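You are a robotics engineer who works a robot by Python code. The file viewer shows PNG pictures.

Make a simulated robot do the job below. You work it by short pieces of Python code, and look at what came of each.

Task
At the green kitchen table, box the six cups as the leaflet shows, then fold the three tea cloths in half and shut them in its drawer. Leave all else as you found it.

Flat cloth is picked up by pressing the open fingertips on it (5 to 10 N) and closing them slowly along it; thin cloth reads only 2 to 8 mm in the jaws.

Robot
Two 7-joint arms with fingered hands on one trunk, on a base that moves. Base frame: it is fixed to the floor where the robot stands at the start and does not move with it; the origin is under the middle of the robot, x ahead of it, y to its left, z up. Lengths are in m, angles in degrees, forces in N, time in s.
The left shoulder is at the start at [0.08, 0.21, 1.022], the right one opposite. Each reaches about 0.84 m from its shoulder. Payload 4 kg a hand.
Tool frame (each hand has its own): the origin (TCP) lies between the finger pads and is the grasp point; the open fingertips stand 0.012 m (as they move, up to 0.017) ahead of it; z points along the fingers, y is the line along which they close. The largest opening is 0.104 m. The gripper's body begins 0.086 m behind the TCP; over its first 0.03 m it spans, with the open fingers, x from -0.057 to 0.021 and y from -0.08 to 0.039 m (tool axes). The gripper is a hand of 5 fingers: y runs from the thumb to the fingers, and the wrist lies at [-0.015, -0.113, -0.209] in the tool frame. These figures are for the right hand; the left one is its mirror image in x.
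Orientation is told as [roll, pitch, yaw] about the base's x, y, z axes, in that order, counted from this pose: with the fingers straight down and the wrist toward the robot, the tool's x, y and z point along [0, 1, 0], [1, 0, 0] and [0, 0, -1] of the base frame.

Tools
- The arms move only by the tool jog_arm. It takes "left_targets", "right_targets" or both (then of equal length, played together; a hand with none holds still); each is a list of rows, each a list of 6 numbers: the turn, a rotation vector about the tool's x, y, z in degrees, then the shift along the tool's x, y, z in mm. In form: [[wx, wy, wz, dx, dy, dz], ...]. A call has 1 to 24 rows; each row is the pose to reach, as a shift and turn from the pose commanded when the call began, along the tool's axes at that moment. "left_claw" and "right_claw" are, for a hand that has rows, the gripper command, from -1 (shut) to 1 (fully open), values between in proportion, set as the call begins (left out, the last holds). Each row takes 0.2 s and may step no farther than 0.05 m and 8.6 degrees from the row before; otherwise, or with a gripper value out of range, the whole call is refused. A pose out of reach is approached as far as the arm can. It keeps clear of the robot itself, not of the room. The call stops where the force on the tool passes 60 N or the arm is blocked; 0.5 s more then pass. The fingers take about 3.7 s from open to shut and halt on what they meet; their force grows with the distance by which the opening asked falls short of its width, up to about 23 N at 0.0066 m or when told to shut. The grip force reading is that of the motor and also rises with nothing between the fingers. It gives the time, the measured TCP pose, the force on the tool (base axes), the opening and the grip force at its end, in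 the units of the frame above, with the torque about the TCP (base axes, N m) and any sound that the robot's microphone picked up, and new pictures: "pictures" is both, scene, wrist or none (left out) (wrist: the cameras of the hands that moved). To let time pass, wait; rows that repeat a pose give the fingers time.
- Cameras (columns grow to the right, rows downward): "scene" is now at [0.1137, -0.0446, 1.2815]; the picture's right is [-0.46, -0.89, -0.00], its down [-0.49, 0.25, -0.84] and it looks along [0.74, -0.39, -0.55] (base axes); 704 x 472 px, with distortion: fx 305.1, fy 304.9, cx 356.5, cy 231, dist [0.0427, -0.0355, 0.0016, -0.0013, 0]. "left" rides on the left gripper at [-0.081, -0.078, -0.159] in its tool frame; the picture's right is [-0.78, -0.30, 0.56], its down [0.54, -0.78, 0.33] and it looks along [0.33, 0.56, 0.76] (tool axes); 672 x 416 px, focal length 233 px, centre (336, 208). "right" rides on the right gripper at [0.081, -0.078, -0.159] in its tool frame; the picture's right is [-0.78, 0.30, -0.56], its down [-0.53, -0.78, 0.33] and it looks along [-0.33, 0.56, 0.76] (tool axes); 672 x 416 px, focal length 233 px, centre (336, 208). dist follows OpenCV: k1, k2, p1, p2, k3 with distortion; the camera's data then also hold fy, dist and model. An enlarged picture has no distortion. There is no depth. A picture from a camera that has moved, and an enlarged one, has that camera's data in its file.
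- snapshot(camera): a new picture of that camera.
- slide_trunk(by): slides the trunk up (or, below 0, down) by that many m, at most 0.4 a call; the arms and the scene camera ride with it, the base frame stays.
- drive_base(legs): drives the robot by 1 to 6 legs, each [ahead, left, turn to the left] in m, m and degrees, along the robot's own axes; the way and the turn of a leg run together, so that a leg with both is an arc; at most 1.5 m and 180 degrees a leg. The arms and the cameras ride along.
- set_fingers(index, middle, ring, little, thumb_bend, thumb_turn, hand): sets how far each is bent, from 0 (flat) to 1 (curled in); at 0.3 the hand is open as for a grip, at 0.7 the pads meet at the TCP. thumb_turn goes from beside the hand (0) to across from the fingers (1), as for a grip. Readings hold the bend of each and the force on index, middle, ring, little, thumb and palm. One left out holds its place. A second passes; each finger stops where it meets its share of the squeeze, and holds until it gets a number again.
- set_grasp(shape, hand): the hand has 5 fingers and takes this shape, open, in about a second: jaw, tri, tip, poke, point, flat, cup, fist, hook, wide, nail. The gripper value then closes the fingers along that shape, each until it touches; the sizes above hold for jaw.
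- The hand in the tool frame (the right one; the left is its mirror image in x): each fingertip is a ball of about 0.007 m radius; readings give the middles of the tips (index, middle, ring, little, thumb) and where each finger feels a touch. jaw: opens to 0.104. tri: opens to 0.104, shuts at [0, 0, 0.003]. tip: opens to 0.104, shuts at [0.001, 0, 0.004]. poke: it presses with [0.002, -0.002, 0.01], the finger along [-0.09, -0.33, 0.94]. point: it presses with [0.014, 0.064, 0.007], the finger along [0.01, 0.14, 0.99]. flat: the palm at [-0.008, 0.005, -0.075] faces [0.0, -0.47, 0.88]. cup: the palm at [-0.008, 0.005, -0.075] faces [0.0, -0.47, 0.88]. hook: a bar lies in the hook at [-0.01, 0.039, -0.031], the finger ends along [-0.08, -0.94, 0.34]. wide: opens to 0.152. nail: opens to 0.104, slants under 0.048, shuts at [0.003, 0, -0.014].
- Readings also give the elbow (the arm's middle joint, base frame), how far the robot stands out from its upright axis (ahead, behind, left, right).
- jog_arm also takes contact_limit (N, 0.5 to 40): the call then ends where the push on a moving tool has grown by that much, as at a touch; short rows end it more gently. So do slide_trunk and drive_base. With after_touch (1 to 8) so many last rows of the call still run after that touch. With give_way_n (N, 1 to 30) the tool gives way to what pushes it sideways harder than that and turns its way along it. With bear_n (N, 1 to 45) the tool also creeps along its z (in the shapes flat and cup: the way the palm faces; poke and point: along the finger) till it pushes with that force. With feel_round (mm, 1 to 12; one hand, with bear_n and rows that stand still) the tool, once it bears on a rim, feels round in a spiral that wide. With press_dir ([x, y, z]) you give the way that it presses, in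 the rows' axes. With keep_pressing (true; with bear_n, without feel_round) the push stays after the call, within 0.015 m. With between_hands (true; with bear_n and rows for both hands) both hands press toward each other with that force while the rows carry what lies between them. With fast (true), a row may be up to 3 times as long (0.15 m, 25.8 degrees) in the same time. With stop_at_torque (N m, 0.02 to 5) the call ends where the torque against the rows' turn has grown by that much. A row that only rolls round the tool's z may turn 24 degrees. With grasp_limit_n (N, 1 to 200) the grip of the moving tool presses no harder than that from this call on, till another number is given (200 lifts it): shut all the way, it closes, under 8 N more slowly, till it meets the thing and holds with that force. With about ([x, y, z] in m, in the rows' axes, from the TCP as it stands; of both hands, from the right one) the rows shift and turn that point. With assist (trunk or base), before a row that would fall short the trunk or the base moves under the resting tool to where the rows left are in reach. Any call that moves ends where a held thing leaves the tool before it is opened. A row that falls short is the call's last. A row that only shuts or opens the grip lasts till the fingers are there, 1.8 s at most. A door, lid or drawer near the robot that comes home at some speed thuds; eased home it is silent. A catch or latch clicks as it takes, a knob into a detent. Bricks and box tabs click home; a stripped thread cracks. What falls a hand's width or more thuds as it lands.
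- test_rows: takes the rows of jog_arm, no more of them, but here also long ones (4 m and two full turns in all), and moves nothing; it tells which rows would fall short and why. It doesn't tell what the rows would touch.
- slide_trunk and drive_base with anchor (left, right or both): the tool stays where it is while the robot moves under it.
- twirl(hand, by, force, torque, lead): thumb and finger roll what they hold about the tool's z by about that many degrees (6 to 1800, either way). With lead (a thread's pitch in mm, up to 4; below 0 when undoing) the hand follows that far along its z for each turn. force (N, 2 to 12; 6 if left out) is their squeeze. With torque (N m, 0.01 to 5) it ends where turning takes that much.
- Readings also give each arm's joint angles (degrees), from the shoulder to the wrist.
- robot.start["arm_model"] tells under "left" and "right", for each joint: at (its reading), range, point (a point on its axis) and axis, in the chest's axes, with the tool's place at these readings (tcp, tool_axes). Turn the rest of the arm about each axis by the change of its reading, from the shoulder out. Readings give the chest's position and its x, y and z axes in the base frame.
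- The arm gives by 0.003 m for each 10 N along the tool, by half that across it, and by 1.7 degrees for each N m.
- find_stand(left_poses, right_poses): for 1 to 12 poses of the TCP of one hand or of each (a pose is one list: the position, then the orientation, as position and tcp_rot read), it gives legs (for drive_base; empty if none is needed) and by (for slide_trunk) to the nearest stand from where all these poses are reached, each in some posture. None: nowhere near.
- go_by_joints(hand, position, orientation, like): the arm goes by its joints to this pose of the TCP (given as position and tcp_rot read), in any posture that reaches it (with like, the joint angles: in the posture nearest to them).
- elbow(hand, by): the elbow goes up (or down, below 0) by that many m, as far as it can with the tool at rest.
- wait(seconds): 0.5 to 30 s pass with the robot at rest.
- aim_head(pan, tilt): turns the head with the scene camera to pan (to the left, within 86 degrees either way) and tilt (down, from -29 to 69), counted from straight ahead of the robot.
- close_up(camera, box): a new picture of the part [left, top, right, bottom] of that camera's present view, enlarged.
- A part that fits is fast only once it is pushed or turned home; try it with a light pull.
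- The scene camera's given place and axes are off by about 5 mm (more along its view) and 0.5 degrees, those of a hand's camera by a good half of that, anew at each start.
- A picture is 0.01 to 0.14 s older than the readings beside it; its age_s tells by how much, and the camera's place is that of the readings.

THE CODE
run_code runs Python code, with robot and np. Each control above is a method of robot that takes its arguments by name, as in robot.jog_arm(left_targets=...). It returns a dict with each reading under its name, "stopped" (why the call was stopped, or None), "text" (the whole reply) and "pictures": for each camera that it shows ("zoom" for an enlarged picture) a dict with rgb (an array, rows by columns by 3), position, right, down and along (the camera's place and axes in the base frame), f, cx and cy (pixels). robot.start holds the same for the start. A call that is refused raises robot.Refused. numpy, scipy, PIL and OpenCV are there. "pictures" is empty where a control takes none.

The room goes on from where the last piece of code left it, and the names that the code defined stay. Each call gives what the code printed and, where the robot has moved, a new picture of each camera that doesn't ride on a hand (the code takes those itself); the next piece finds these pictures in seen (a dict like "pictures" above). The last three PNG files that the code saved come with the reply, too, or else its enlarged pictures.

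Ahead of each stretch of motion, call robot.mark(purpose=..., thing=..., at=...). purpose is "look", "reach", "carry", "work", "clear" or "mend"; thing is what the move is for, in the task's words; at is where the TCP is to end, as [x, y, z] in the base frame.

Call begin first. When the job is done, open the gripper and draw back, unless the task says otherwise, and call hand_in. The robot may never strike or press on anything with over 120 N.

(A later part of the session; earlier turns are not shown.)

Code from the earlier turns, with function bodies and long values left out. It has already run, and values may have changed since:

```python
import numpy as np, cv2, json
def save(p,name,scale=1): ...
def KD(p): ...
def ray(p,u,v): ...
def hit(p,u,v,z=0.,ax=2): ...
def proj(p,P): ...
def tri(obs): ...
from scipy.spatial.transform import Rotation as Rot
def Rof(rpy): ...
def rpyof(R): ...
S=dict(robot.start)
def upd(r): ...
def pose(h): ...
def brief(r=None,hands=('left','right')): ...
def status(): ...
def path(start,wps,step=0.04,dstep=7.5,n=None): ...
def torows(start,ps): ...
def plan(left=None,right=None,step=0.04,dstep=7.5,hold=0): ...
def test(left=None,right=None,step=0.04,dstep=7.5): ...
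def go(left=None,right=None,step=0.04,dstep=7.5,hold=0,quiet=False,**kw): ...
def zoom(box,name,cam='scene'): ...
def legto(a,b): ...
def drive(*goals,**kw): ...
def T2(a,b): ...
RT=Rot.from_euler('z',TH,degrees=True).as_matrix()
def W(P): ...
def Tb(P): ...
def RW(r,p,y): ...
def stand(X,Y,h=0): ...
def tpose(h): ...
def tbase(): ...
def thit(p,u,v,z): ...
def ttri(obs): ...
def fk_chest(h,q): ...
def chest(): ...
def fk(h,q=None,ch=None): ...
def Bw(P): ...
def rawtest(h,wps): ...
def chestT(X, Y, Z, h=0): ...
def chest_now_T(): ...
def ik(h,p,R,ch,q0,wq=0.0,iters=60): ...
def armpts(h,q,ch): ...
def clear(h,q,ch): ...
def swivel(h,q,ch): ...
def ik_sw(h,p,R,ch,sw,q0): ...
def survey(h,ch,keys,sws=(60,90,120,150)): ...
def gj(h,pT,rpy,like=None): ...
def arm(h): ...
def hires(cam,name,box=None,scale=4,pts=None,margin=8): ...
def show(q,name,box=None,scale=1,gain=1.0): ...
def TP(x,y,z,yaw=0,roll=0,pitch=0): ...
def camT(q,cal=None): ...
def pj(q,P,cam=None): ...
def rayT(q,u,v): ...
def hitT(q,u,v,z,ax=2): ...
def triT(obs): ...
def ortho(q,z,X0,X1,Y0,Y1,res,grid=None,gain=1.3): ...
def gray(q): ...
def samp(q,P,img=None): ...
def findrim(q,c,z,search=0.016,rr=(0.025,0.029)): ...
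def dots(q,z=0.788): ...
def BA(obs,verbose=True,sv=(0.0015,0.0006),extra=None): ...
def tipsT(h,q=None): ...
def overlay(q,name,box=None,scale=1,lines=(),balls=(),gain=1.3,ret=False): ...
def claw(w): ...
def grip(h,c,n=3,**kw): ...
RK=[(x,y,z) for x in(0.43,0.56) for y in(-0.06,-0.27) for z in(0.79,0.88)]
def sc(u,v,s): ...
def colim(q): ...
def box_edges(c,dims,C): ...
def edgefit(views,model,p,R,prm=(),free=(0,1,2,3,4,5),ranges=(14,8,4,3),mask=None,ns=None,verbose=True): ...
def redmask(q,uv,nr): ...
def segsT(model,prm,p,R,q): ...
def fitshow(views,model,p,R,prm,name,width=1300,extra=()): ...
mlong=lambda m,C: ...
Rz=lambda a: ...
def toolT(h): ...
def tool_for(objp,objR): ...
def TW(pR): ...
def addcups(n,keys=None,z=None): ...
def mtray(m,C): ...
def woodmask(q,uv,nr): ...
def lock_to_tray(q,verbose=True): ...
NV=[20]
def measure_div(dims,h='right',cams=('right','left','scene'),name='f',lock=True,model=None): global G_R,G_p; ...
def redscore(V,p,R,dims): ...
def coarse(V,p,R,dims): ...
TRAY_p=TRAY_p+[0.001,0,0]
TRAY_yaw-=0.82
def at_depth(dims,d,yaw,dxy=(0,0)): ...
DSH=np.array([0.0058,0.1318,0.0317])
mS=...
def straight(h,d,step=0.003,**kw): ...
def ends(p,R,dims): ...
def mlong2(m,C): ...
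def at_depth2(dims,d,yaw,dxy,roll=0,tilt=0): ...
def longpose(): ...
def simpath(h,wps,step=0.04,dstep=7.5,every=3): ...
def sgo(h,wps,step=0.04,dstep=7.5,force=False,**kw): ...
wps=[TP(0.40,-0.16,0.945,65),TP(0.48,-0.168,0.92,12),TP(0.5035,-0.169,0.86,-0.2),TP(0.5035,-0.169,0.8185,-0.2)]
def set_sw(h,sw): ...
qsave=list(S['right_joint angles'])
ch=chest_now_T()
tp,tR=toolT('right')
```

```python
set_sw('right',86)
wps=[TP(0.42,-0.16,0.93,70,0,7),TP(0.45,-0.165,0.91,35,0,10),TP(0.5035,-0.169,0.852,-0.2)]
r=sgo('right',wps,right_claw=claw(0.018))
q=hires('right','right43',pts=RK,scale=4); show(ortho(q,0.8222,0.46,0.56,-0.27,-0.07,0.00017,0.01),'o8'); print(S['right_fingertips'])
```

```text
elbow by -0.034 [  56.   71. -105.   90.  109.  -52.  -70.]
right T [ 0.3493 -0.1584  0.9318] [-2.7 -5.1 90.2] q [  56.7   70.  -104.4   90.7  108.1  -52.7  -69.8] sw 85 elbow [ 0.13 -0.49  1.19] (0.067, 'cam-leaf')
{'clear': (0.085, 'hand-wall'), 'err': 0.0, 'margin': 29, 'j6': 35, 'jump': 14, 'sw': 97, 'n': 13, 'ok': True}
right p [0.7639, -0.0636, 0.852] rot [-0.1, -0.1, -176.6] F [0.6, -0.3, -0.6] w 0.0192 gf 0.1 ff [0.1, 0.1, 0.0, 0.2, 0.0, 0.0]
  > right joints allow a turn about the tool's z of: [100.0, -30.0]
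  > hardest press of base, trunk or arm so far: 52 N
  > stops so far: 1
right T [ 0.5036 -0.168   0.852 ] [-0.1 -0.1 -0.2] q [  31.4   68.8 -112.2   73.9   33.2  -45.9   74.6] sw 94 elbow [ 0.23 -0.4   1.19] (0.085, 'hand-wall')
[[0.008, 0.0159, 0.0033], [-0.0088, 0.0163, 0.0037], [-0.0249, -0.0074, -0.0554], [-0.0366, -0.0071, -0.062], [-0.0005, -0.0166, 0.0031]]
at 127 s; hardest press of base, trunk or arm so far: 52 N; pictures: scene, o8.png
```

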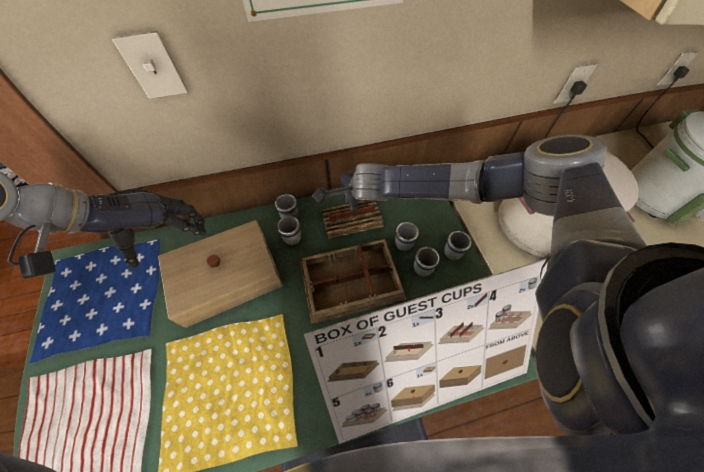

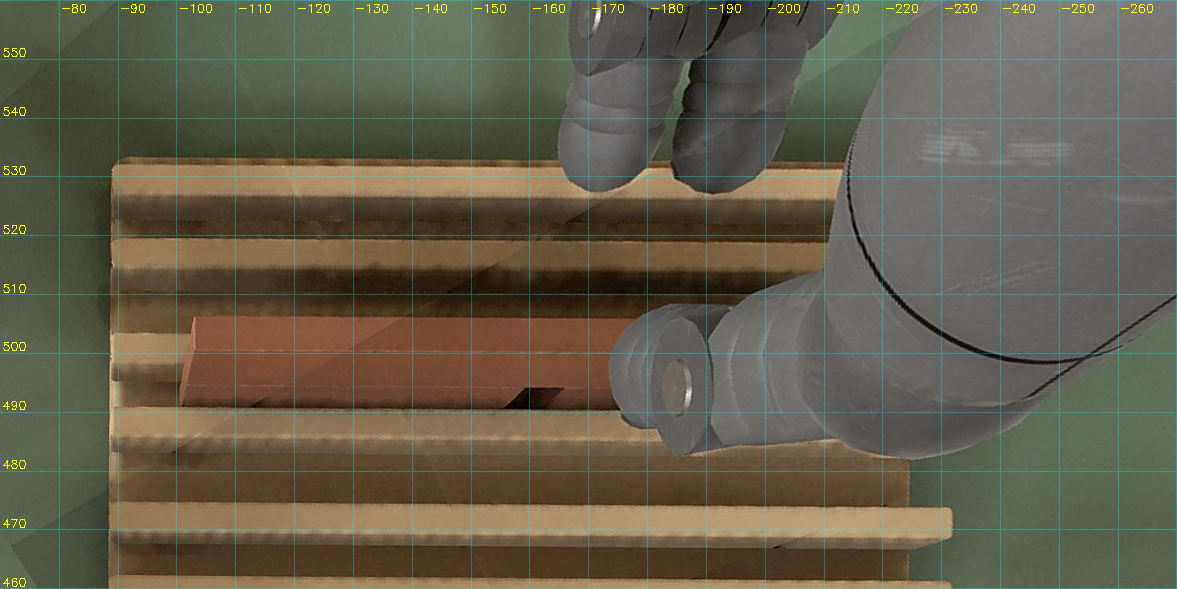

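```python
r=sgo('right',[TP(0.5035,-0.169,0.8188,-0.2)],step=0.008,contact_limit=6)
if not r['stopped']:
    r=grip('right',-1,3); print(S['right_fingertips'])
    tp,tR=toolT('right'); G_p=tR.T@(np.array([0.503,-0.169,0.8222-0.0158])-tp); G_R=tR.T@Rot.from_euler('xyz',[0,4,-3],degrees=True).as_matrix()
    robot.mark(purpose="carry",thing="second short divider",at=list(W([0.318,-0.084,0.835])))
    r=sgo('right',[(W(tp+[0,0,0.02]),RT@tR),TP(0.495,-0.168,0.875,0)],step=0.014); print(S['right_fingertips'])
    tp,tR=toolT('right')
    P=[tp+tR@G_p+np.array([x,y,z]) for x in(-.02,.02) for y in(-.075,.075) for z in(-.025,.025)]
    V=[hires('right','right44',pts=P,scale=4),hires('left','left44',pts=P,scale=6),hires('scene','scene44',pts=P,scale=6)]
    p_,R_=coarse(V,tp+tR@G_p,tR@G_R,DSH)
    pL,RL,_=edgefit(V,mS,p_,R_,[],mask=redmask,ranges=(20,12,6,4,3)); fitshow(V[:2],mS,pL,RL,[],'f',width=700)
    G_p=tR.T@(pL-tp); G_R=tR.T@RL; SL=0.0347
    for pit in(0,5,10,15):
        wps=[TP(0.45,-0.15,0.915,30,0,pit),TP(0.38,-0.11,0.915,70,0,pit*0.6),at_depth(DSH,-0.04,90,(0,SL)),at_depth(DSH,-0.004,90,(0,SL))]
        print(pit,simpath('right',wps+[at_depth(DSH,0.032,90,(0,SL))],every=0))
```

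```text
{'clear': (0.075, 'upper-leaf'), 'err': 0.0, 'margin': 34, 'j6': 42, 'jump': 1, 'sw': 94, 'n': 5, 'ok': True}
right p [0.7647, -0.0625, 0.8187] rot [-0.1, -0.1, -176.6] F [-0.1, -0.9, 0.1] w 0.0192 gf 0.1 ff [0.0, 0.0, 0.0, 0.0, 0.1, 0.0]
  > right joints allow a turn about the tool's z of: [90.0, -20.0]
  > hardest press of base, trunk or arm so far: 52 N
  > stops so far: 1
right T [ 0.5028 -0.169   0.8187] [-0.1 -0.1 -0.2] q [  30.2   64.3 -112.6   68.8   29.7  -42.8   75.1] sw 93 elbow [ 0.22 -0.4   1.17] (0.072, 'upper-leaf')
right p [0.7638, -0.0627, 0.8196] rot [-0.1, -0.1, -176.5] F [0.1, -1.5, -0.3] w 0.0026 gf 23.2 ff [10.3, 10.3, 0.0, 0.0, 20.2, 0.1]
  > left_mean force: [0.52, 0.13, -0.24]
  > right_mean force: [0.14, -1.29, -0.12]
  > right_touch: [[0.0089, 0.0028, 0.0028], [-0.0114, 0.0022, 0.0034], -, -, [0.0006, -0.0029, 0.0022]]
  > right joints allow a turn about the tool's z of: [90.0, -20.0]
  > hardest press of base, trunk or arm so far: 52 N
  > stops so far: 1
[[0.0082, 0.0073, 0.0026], [-0.0112, 0.0071, 0.0029], [-0.0252, -0.0072, -0.0629], [-0.0352, -0.0068, -0.0693], [0.0001, -0.009, 0.0027]]
{'clear': (0.082, 'upper-leaf'), 'err': 0.0, 'margin': 34, 'j6': 43, 'jump': 2, 'sw': 95, 'n': 5, 'ok': True}
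right p [0.7736, -0.0624, 0.875] rot [0.0, 0.4, -176.6] F [-0.7, 1.2, -0.2] w 0.0019 gf 22.8 ff [8.3, 14.2, 0.0, 0.1, 22.7, 0.1]
  > right_touch: [[0.0095, 0.0019, 0.0024], [-0.0053, 0.0016, 0.0027], -, -, [-0.0001, -0.0034, 0.0028]]
  > right joints allow a turn about the tool's z of: [110.0, -30.0]
  > hardest press of base, trunk or arm so far: 52 N
  > stops so far: 1
right T [ 0.4939 -0.1686  0.875 ] [ 0.   0.4 -0.2] q [  33.4   71.2 -111.5   79.    35.2  -48.9   74.2] sw 94 elbow [ 0.22 -0.41  1.2 ] (0.095, 'hand-wall')
[[0.0087, 0.0056, 0.0029], [-0.0056, 0.0061, 0.0025], [-0.0252, -0.0039, -0.0655], [-0.0374, -0.0051, -0.0715], [-0.0005, -0.0091, 0.0024]]
coarse (np.float32(1.8600036), 0, 0, np.float64(3.0))
fit p [ 0.4928 -0.1681  0.8616] rpy [ 1.23  2.29 -0.31] prm [] n 449 med 0.25
0 {'clear': (0.038, 'cam-leaf'), 'err': 0.0, 'margin': 14, 'j6': 10, 'jump': 22, 'sw': 96, 'n': 14, 'ok': False}
5 {'clear': (0.038, 'cam-leaf'), 'err': 0.0, 'margin': 26, 'j6': 26, 'jump': 14, 'sw': 92, 'n': 14, 'ok': True}
10 {'clear': (0.037, 'cam-leaf'), 'err': 0.0, 'margin': 30, 'j6': 35, 'jump': 11, 'sw': 89, 'n': 15, 'ok': True}
15 {'clear': (0.032, 'fore-leaf'), 'err': 0.0, 'margin': 31, 'j6': 37, 'jump': 12, 'sw': 86, 'n': 15, 'ok': True}
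at 133 s; hardest press of base, trunk or arm so far: 52 N; pictures: scene, f0.png, f1.png
```

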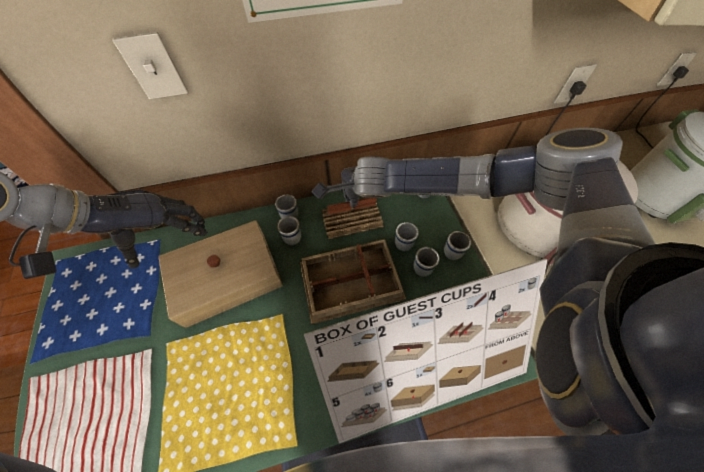

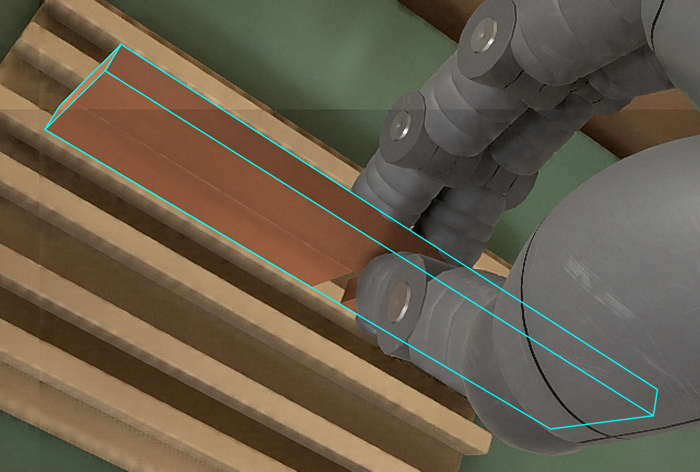

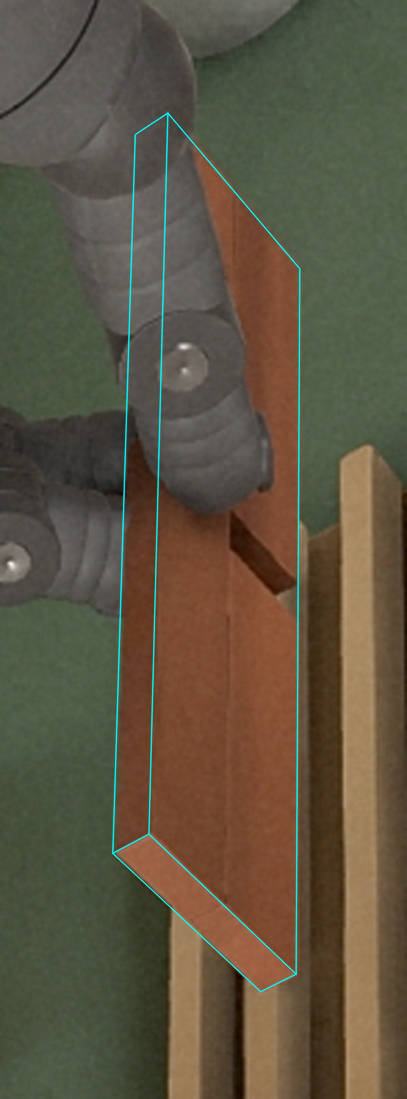

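```python
pit=5
wps=[TP(0.45,-0.15,0.915,30,0,pit),TP(0.38,-0.11,0.915,70,0,pit*0.6),at_depth(DSH,-0.04,90,(0,SL)),at_depth(DSH,-0.005,90,(0,SL))]
r=sgo('right',wps,step=0.035); print(S['right_fingertips'])
NV[0]=44; pL,RL=measure_div(DSH); ends(pL,RL,DSH); longpose()
```

```text
{'clear': (0.036, 'cam-leaf'), 'err': 0.0, 'margin': 27, 'j6': 27, 'jump': 13, 'sw': 94, 'n': 14, 'ok': True}
right p [0.9533, -0.1366, 0.8543] rot [-1.5, -1.9, -86.4] F [-0.9, -0.5, 0.1] w 0.0026 gf 23.3 ff [10.7, 10.9, 0.0, 0.1, 21.4, 0.0]
  > right_touch: [[0.0086, 0.0024, 0.0033], [-0.0112, 0.0027, 0.0027], -, -, [-0.0006, -0.0037, 0.0034]]
  > right joints allow a turn about the tool's z of: [10.0, -150.0]
  > hardest press of base, trunk or arm so far: 52 N
  > stops so far: 1
right T [ 0.3191 -0.0834  0.8543] [-1.5 -1.9 90. ] q [  42.2   67.5 -117.5   88.1  100.9  -34.4  -57.8] sw 93 elbow [ 0.19 -0.44  1.19] (0.045, 'cam-leaf')
[[0.0087, 0.0056, 0.0029], [-0.0112, 0.0052, 0.0031], [-0.0252, -0.0039, -0.0655], [-0.0374, -0.0051, -0.0715], [-0.0006, -0.0094, 0.0019]]
right tray seen at [-0.  -0.3  0.2] dyaw -0.03
left tray seen at [ 0.   0.1 -0.1] dyaw 0.04
scene tray seen at [-0.4 -0.   0.8] dyaw -0.01
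fit p [ 0.3194 -0.0841  0.8413] rpy [-0.08 -0.58 90.01] prm [] n 434 med 0.26
centre rel tray mm [ 0.85 34.73 20.17] bottom above rim 4.3 rpy [-0.08 -0.58 90.4 ]
bottom end [66.77 35.35  4.41]
bottom end [-65.03  34.42   4.23]
long [ -0.24  -0.64 -14.73] [-0.38 -0.03 -0.22]
at 136 s; hardest press of base, trunk or arm so far: 52 N; pictures: scene, f0.png, f1.png
```

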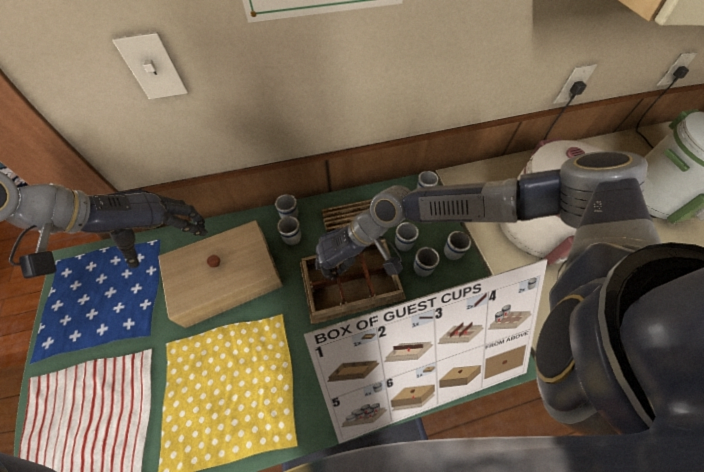

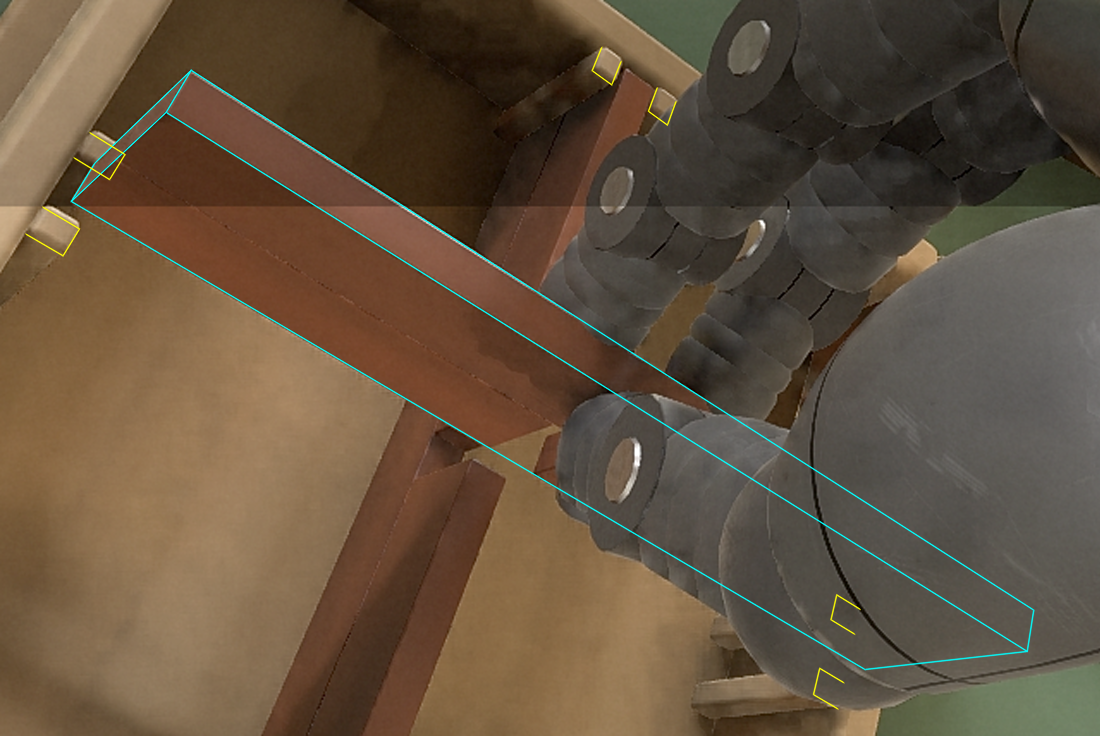

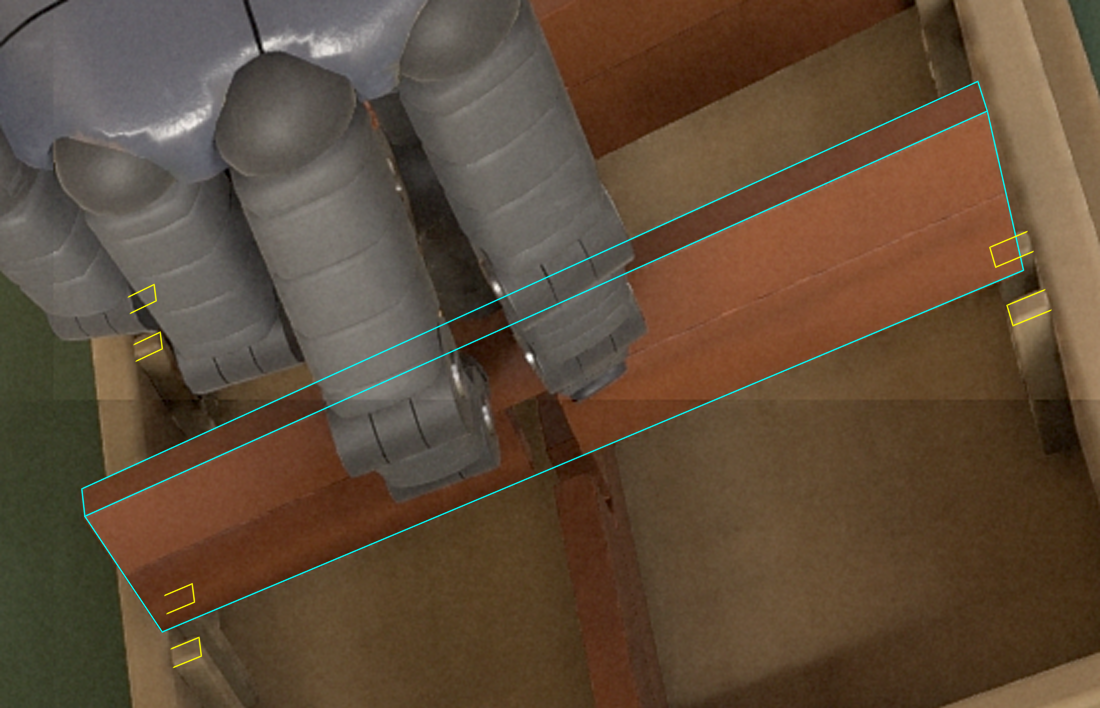

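```python
robot.mark(purpose="work",thing="second short divider into its slots",at=list(W([0.318,-0.084,0.835])))
dxy=(-0.0001,0.0345)
r=sgo('right',[at_depth(DSH,-0.0015,90,dxy)],step=0.0015,dstep=1)
pL,RL=measure_div(DSH); ends(pL,RL,DSH)
rel=Rz(-TRAY_yaw)@(pL-TRAY_p); e=Rot.from_matrix(Rz(-TRAY_yaw)@RL).as_euler('xyz',degrees=True)
if abs(rel[0])<0.0006 and abs(rel[1]-0.0346)<0.0005 and abs(e[2]-90)<0.35:
    r=straight('right',[0,0,-0.009],0.002,contact_limit=8); arm('right')
    pL,RL=measure_div(DSH); ends(pL,RL,DSH); longpose()
```

```text
{'clear': (0.047, 'cam-leaf'), 'err': 0.0, 'margin': 29, 'j6': 34, 'jump': 1, 'sw': 93, 'n': 2, 'ok': True}
right p [0.9537, -0.1362, 0.8517] rot [-1.3, -1.4, -87.0] F [-0.4, -0.5, -0.2] w 0.0017 gf 22.8 ff [9.5, 11.3, 0.0, 0.0, 20.9, 0.0]
  > right_touch: [[0.0084, 0.0019, 0.0028], [-0.0072, 0.0017, 0.0031], -, -, [0.0001, -0.0031, 0.003]]
  > right joints allow a turn about the tool's z of: [10.0, -150.0]
  > hardest press of base, trunk or arm so far: 52 N
  > stops so far: 1
right T [ 0.3187 -0.0838  0.8517] [-1.3 -1.4 89.4] q [  41.8   67.7 -118.    88.   100.2  -33.8  -56.4] sw 94 elbow [ 0.19 -0.44  1.19] (0.046, 'cam-leaf')
right tray seen at [-0.1 -0.1  0. ] dyaw -0.03
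left tray seen at [ 0.   0.1 -0.1] dyaw 0.04
scene tray seen at [-0.4 -0.   0.8] dyaw -0.02
fit p [ 0.318  -0.0849  0.8387] rpy [-0.5  -0.26 89.1 ] prm [] n 434 med 0.24
centre rel tray mm [-0.53 33.94 17.62] bottom above rim 1.8 rpy [-0.5  -0.26 89.49]
bottom end [65.51 33.42  2.35]
bottom end [-66.28  34.61   1.2 ]
at 137 s; hardest press of base, trunk or arm so far: 52 N; pictures: scene, f0.png, f1.png
```

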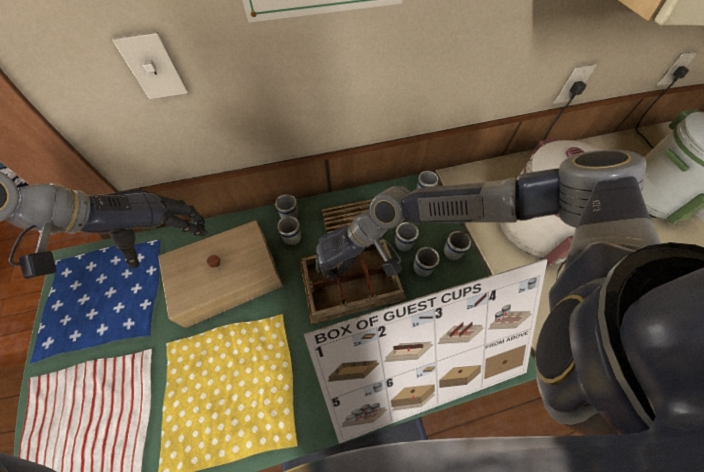

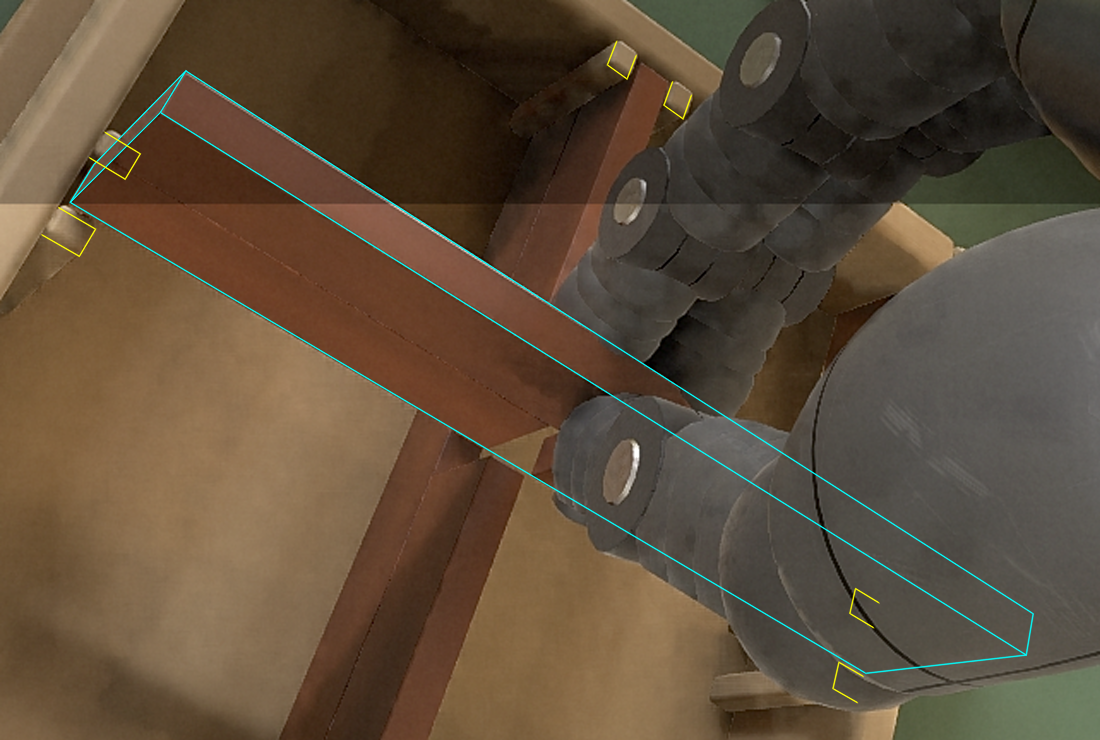

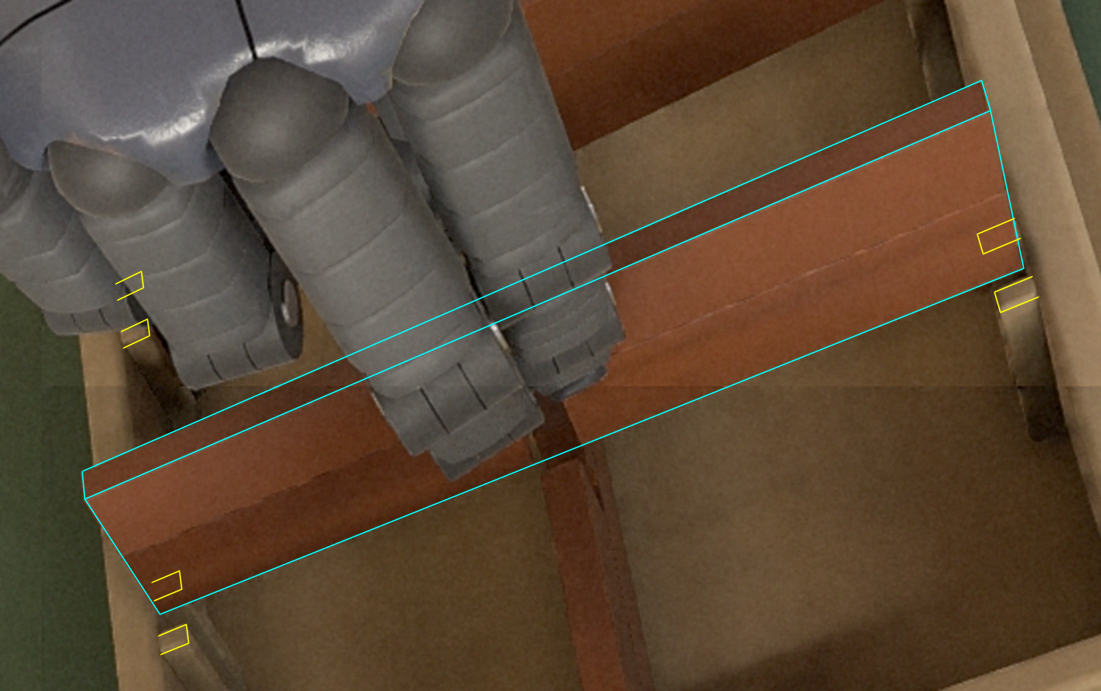

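```python
dxy=(-0.0001,0.0346)
r=sgo('right',[at_depth(DSH,-0.001,90,dxy),at_depth(DSH,0.007,90,dxy)],step=0.0015,dstep=0.4,contact_limit=8)
pL,RL=measure_div(DSH); ends(pL,RL,DSH); longpose()
```

```text
{'clear': (0.048, 'cam-leaf'), 'err': 0.0, 'margin': 29, 'j6': 35, 'jump': 0, 'sw': 93, 'n': 8, 'ok': True}
right p [0.9538, -0.138, 0.8449] rot [-0.9, -1.2, -86.3] F [1.7, 1.5, 6.0] w 0.0031 gf 22.8 ff [9.2, 12.3, 0.1, 0.1, 22.7, 0.0]
  > right_touch: [[0.0075, 0.0028, 0.0032], [-0.0094, 0.0017, 0.0018], -, -, [-0.0003, -0.0037, 0.0019]]
  > right joints allow a turn about the tool's z of: [10.0, -150.0]
  > hardest press of base, trunk or arm so far: 52 N
  > stops so far: 1
right T [ 0.3187 -0.0819  0.8449] [-0.9 -1.2 90.1] q [  40.5   67.4 -118.3   86.4  101.9  -33.9  -58.2] sw 94 elbow [ 0.2  -0.44  1.18] (0.051, 'cam-leaf')
right tray seen at [-0.1 -0.2  0.1] dyaw -0.04
left tray seen at [-0.   0.1 -0.2] dyaw 0.04
scene tray seen at [-0.5 -0.1  0.7] dyaw -0.00
fit p [ 0.3202 -0.0837  0.8327] rpy [-5.22  2.01 88.77] prm [] n 414 med 0.41
centre rel tray mm [ 1.6  35.17 11.63] bottom above rim -4.2 rpy [-5.22  2.01 89.16]
bottom end [68.66 33.84  1.84]
bottom end [-62.59  35.35 -10.14]
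long [ -0.21   0.09 -14.61] [-0.59  0.09 -0.33]
at 139 s; hardest press of base, trunk or arm so far: 52 N; pictures: scene, f0.png, f1.png
```

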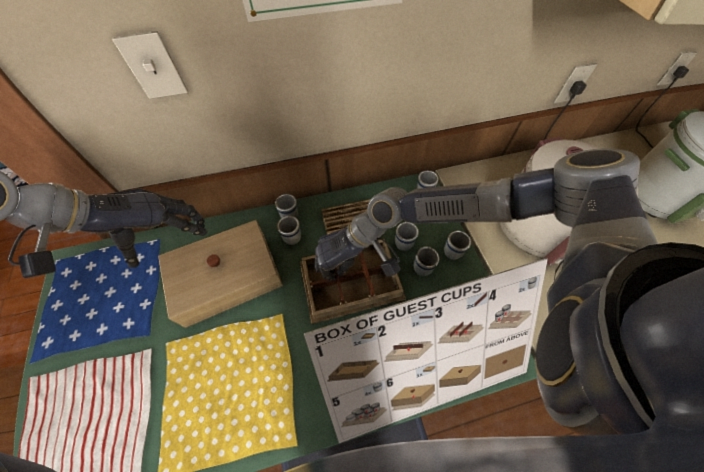

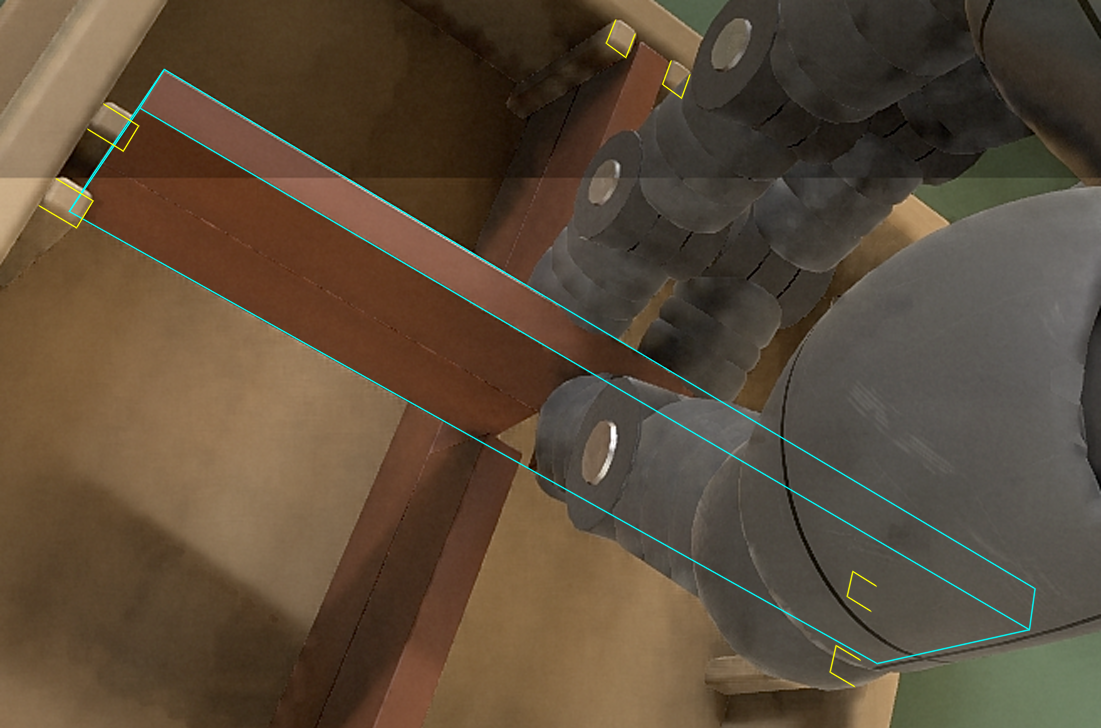

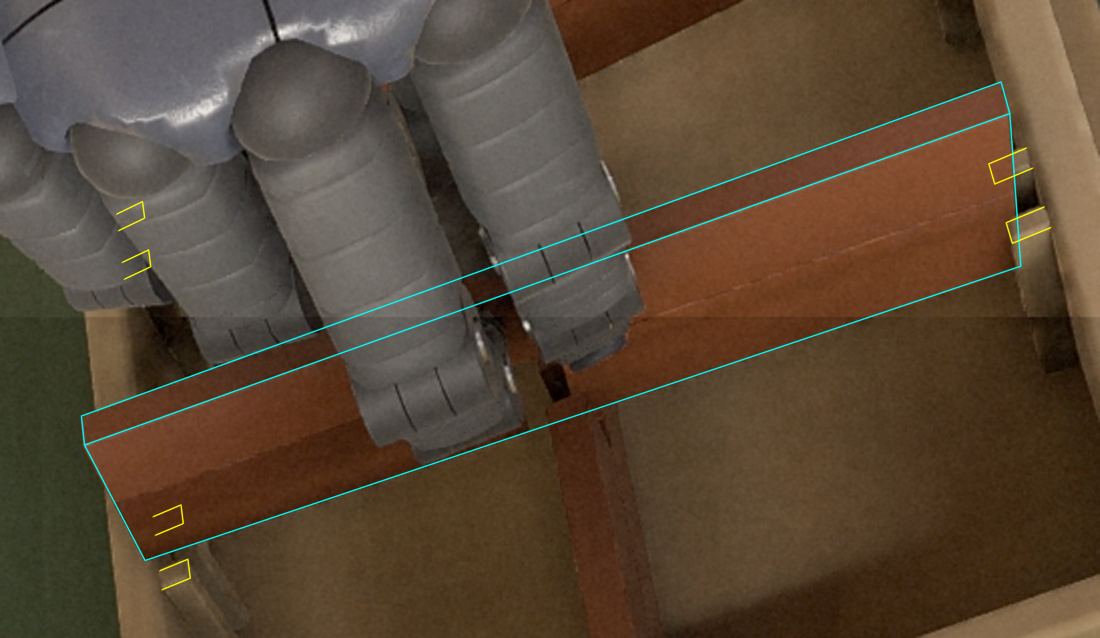

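```python
Eu=lambda e: Rot.from_euler('xyz',e,degrees=True).as_matrix()
tR_=Rof([-1.3,-1.4,89.4]); G_p=tR_.T@(np.array([0.318,-0.0849,0.8387])-np.array([0.3187,-0.0838,0.8517])); G_R=tR_.T@Eu([-0.5,-0.26,89.1])
r=sgo('right',[at_depth2(DSH,0.003,90.1,(0.001,0.0349),-4.0),at_depth2(DSH,0.003,90.1,(-0.0012,0.0347),-4.0)],step=0.0015,dstep=1.5)
pL,RL=measure_div(DSH); ends(pL,RL,DSH); longpose()
```

```text
{'clear': (0.043, 'cam-leaf'), 'err': 0.0, 'margin': 26, 'j6': 29, 'jump': 2, 'sw': 96, 'n': 5, 'ok': True}
right p [0.9544, -0.1365, 0.8458] rot [-4.9, -1.3, -86.6] F [-0.6, 0.0, -0.1] w 0.0031 gf 23.1 ff [10.1, 11.6, 0.0, 0.0, 21.0, 0.0]
  > right_touch: [[0.0071, 0.0022, 0.003], [-0.0102, 0.0024, 0.0032], -, -, [-0.0001, -0.0043, 0.0016]]
  > right joints allow a turn about the tool's z of: [0.0, -160.0]
  > hardest press of base, trunk or arm so far: 52 N
  > stops so far: 1
right T [ 0.318  -0.0834  0.8458] [-4.9 -1.3 89.8] q [  41.9   68.5 -120.9   89.9   96.3  -28.7  -54.3] sw 96 elbow [ 0.19 -0.44  1.19] (0.043, 'cam-leaf')
right tray seen at [-0.3 -0.1  0.2] dyaw -0.02
left tray seen at [ 0.1  0.1 -0.3] dyaw 0.02
scene tray seen at [-0.3 -0.1  0.7] dyaw -0.02
fit p [ 0.32   -0.0846  0.8331] rpy [-5.8   0.35 88.33] prm [] n 407 med 0.26
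centre rel tray mm [ 1.42 34.25 12.01] bottom above rim -3.8 rpy [-5.8   0.35 88.72]
bottom end [68.57 32.69  2.9 ]
bottom end [-62.53  35.55 -10.42]
long [  0.06  -0.8  -14.65] [-0.02  0.4   0.24]
at 140 s; hardest press of base, trunk or arm so far: 52 N; pictures: scene, f0.png, f1.png
```

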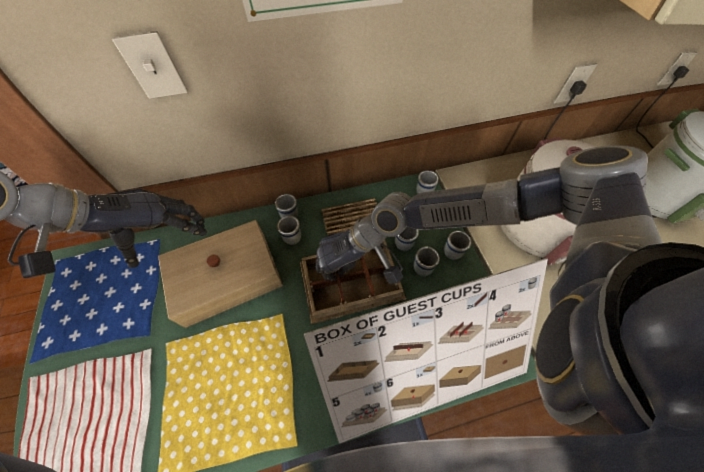

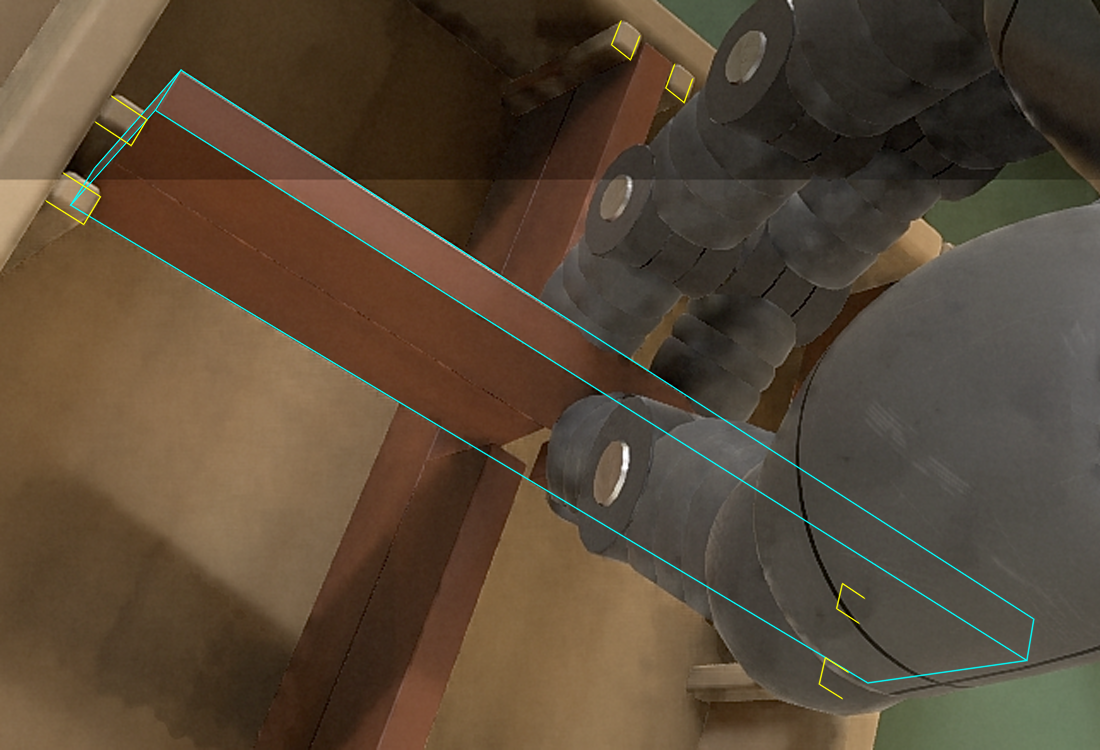

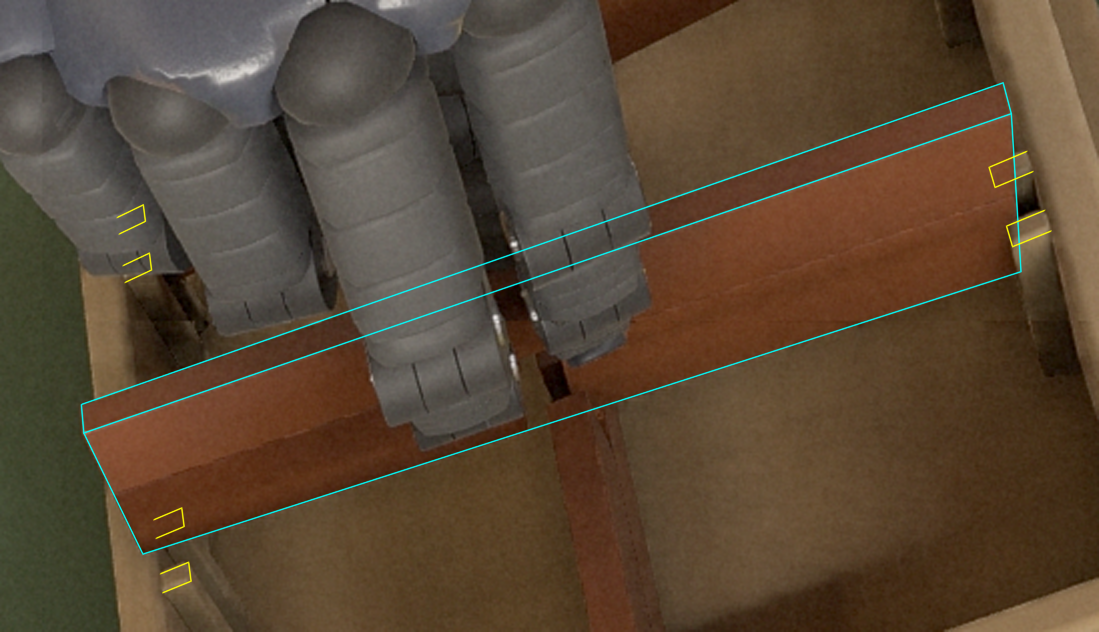

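```python
r=sgo('right',[at_depth2(DSH,0.004,90.0,(-0.0013,0.0346),-5.2)],step=0.0012,dstep=0.6)
pL,RL=measure_div(DSH); ends(pL,RL,DSH); longpose()
```

```text
{'clear': (0.044, 'cam-leaf'), 'err': 0.0, 'margin': 27, 'j6': 30, 'jump': 1, 'sw': 94, 'n': 3, 'ok': True}
right p [0.9566, -0.1364, 0.8456] rot [-4.5, -1.4, -85.3] F [-1.7, 0.1, -0.6] w 0.0024 gf 22.5 ff [9.3, 11.5, 0.1, 0.0, 20.3, 0.0]
  > right_touch: [[0.0062, 0.0025, 0.0032], [-0.0085, 0.0019, 0.0033], -, -, [-0.0019, -0.0033, 0.0008]]
  > right joints allow a turn about the tool's z of: [10.0, -160.0]
  > hardest press of base, trunk or arm so far: 52 N
  > stops so far: 1
right T [ 0.3158 -0.0834  0.8456] [-4.5 -1.4 91.1] q [  42.1   68.  -120.3   89.6   97.6  -30.2  -56.8] sw 95 elbow [ 0.19 -0.44  1.19] (0.043, 'cam-leaf')
right tray seen at [-1.5 -0.4  0.1] dyaw 0.29
left tray seen at [-1.5 -0.2 -0.2] dyaw 0.36
scene tray seen at [-1.9 -0.4  0.7] dyaw 0.29
fit p [ 0.3191 -0.0844  0.8328] rpy [-6.75  0.62 89.42] prm [] n 402 med 0.26
centre rel tray mm [ 0.53 34.44 11.67] bottom above rim -4.2 rpy [-6.75  0.62 89.81]
bottom end [67.83 34.13  3.69]
bottom end [-63.05  34.4  -11.82]
long [ -0.69  -1.01 -14.71] [-0.44 -0.12 -0.18]
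at 142 s; hardest press of base, trunk or arm so far: 52 N; pictures: scene, f0.png, f1.png
```

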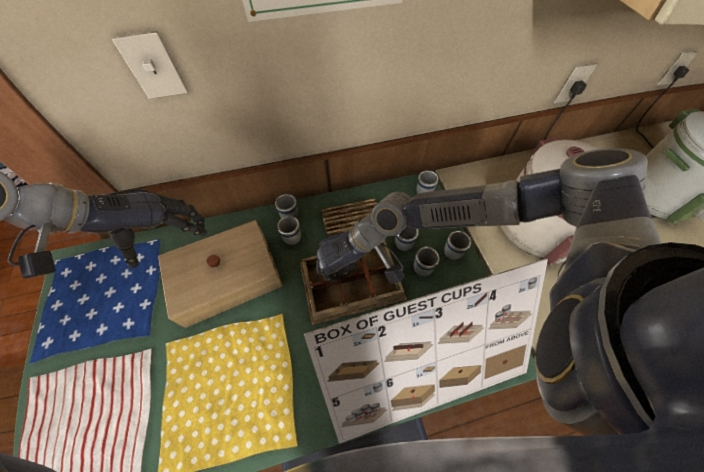

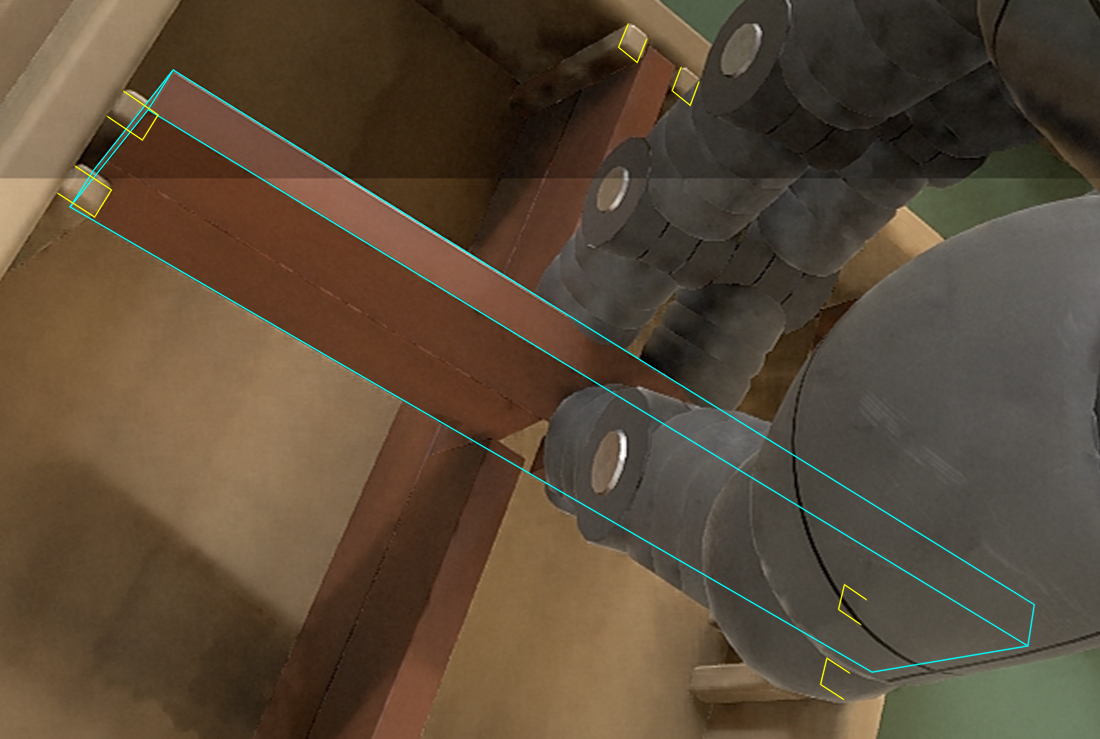

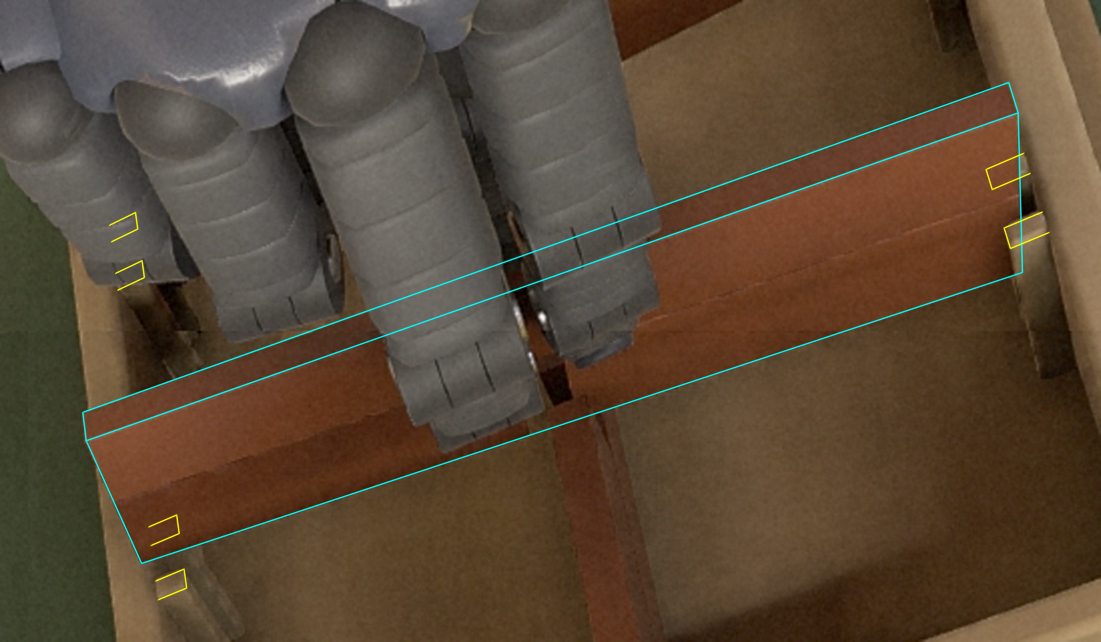

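```python
def shift_tray(d,dyaw):
    global TRAY_p,TRAY_yaw,G_p,G_R
    tp,tR=toolT('right'); po=tp+tR@G_p; Ro=tR@G_R
    newp=TRAY_p+np.array([d[0],d[1],0]); po=newp+Rz(dyaw)@(po-TRAY_p); Ro=Rz(dyaw)@Ro
    TRAY_p=newp; TRAY_yaw+=dyaw; G_p=tR.T@(po-tp); G_R=tR.T@Ro
shift_tray((-0.0015,-0.0002),0.32)
r=sgo('right',[at_depth2(DSH,0.0082,90.1,(-0.0018,0.0345),-7.3)],step=0.0012,dstep=0.6)
pL,RL=measure_div(DSH); ends(pL,RL,DSH); longpose()
```

```text
{'clear': (0.045, 'cam-leaf'), 'err': 0.0, 'margin': 26, 'j6': 30, 'jump': 0, 'sw': 94, 'n': 4, 'ok': True}
right p [0.9593, -0.1365, 0.8432] rot [-4.7, -2.0, -84.9] F [-0.6, -0.3, 3.8] w 0.0024 gf 23.4 ff [9.4, 11.6, 0.0, 0.0, 21.3, 0.0]
  > right_touch: [[0.007, 0.0024, 0.0024], [-0.0088, 0.0025, 0.0029], -, -, [-0.0014, -0.0041, 0.0023]]
  > right joints allow a turn about the tool's z of: [10.0, -160.0]
  > hardest press of base, trunk or arm so far: 52 N
  > stops so far: 1
right T [ 0.3131 -0.0831  0.8432] [-4.7 -2.  91.5] q [  43.    67.  -120.3   89.5   97.8  -30.2  -58.6] sw 94 elbow [ 0.19 -0.44  1.18] (0.043, 'cam-leaf')
right tray seen at [-1.6 -0.5  0.1] dyaw 0.22
left tray seen at [-1.3 -0.3 -0.3] dyaw 0.33
scene tray seen at [-1.9 -0.4  0.8] dyaw 0.28
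fit p [ 0.3168 -0.0841  0.8307] rpy [-6.62  0.58 90.21] prm [] n 392 med 0.27
centre rel tray mm [-0.07 34.95  9.66] bottom above rim -6.2 rpy [-6.62  0.58 90.28]
bottom end [67.22 35.2   1.52]
bottom end [-63.7   34.4  -13.67]
long [ -0.63  -0.44 -14.87] [-0.27 -0.28 -0.08]
at 143 s; hardest press of base, trunk or arm so far: 52 N; pictures: scene, f0.png, f1.png
```

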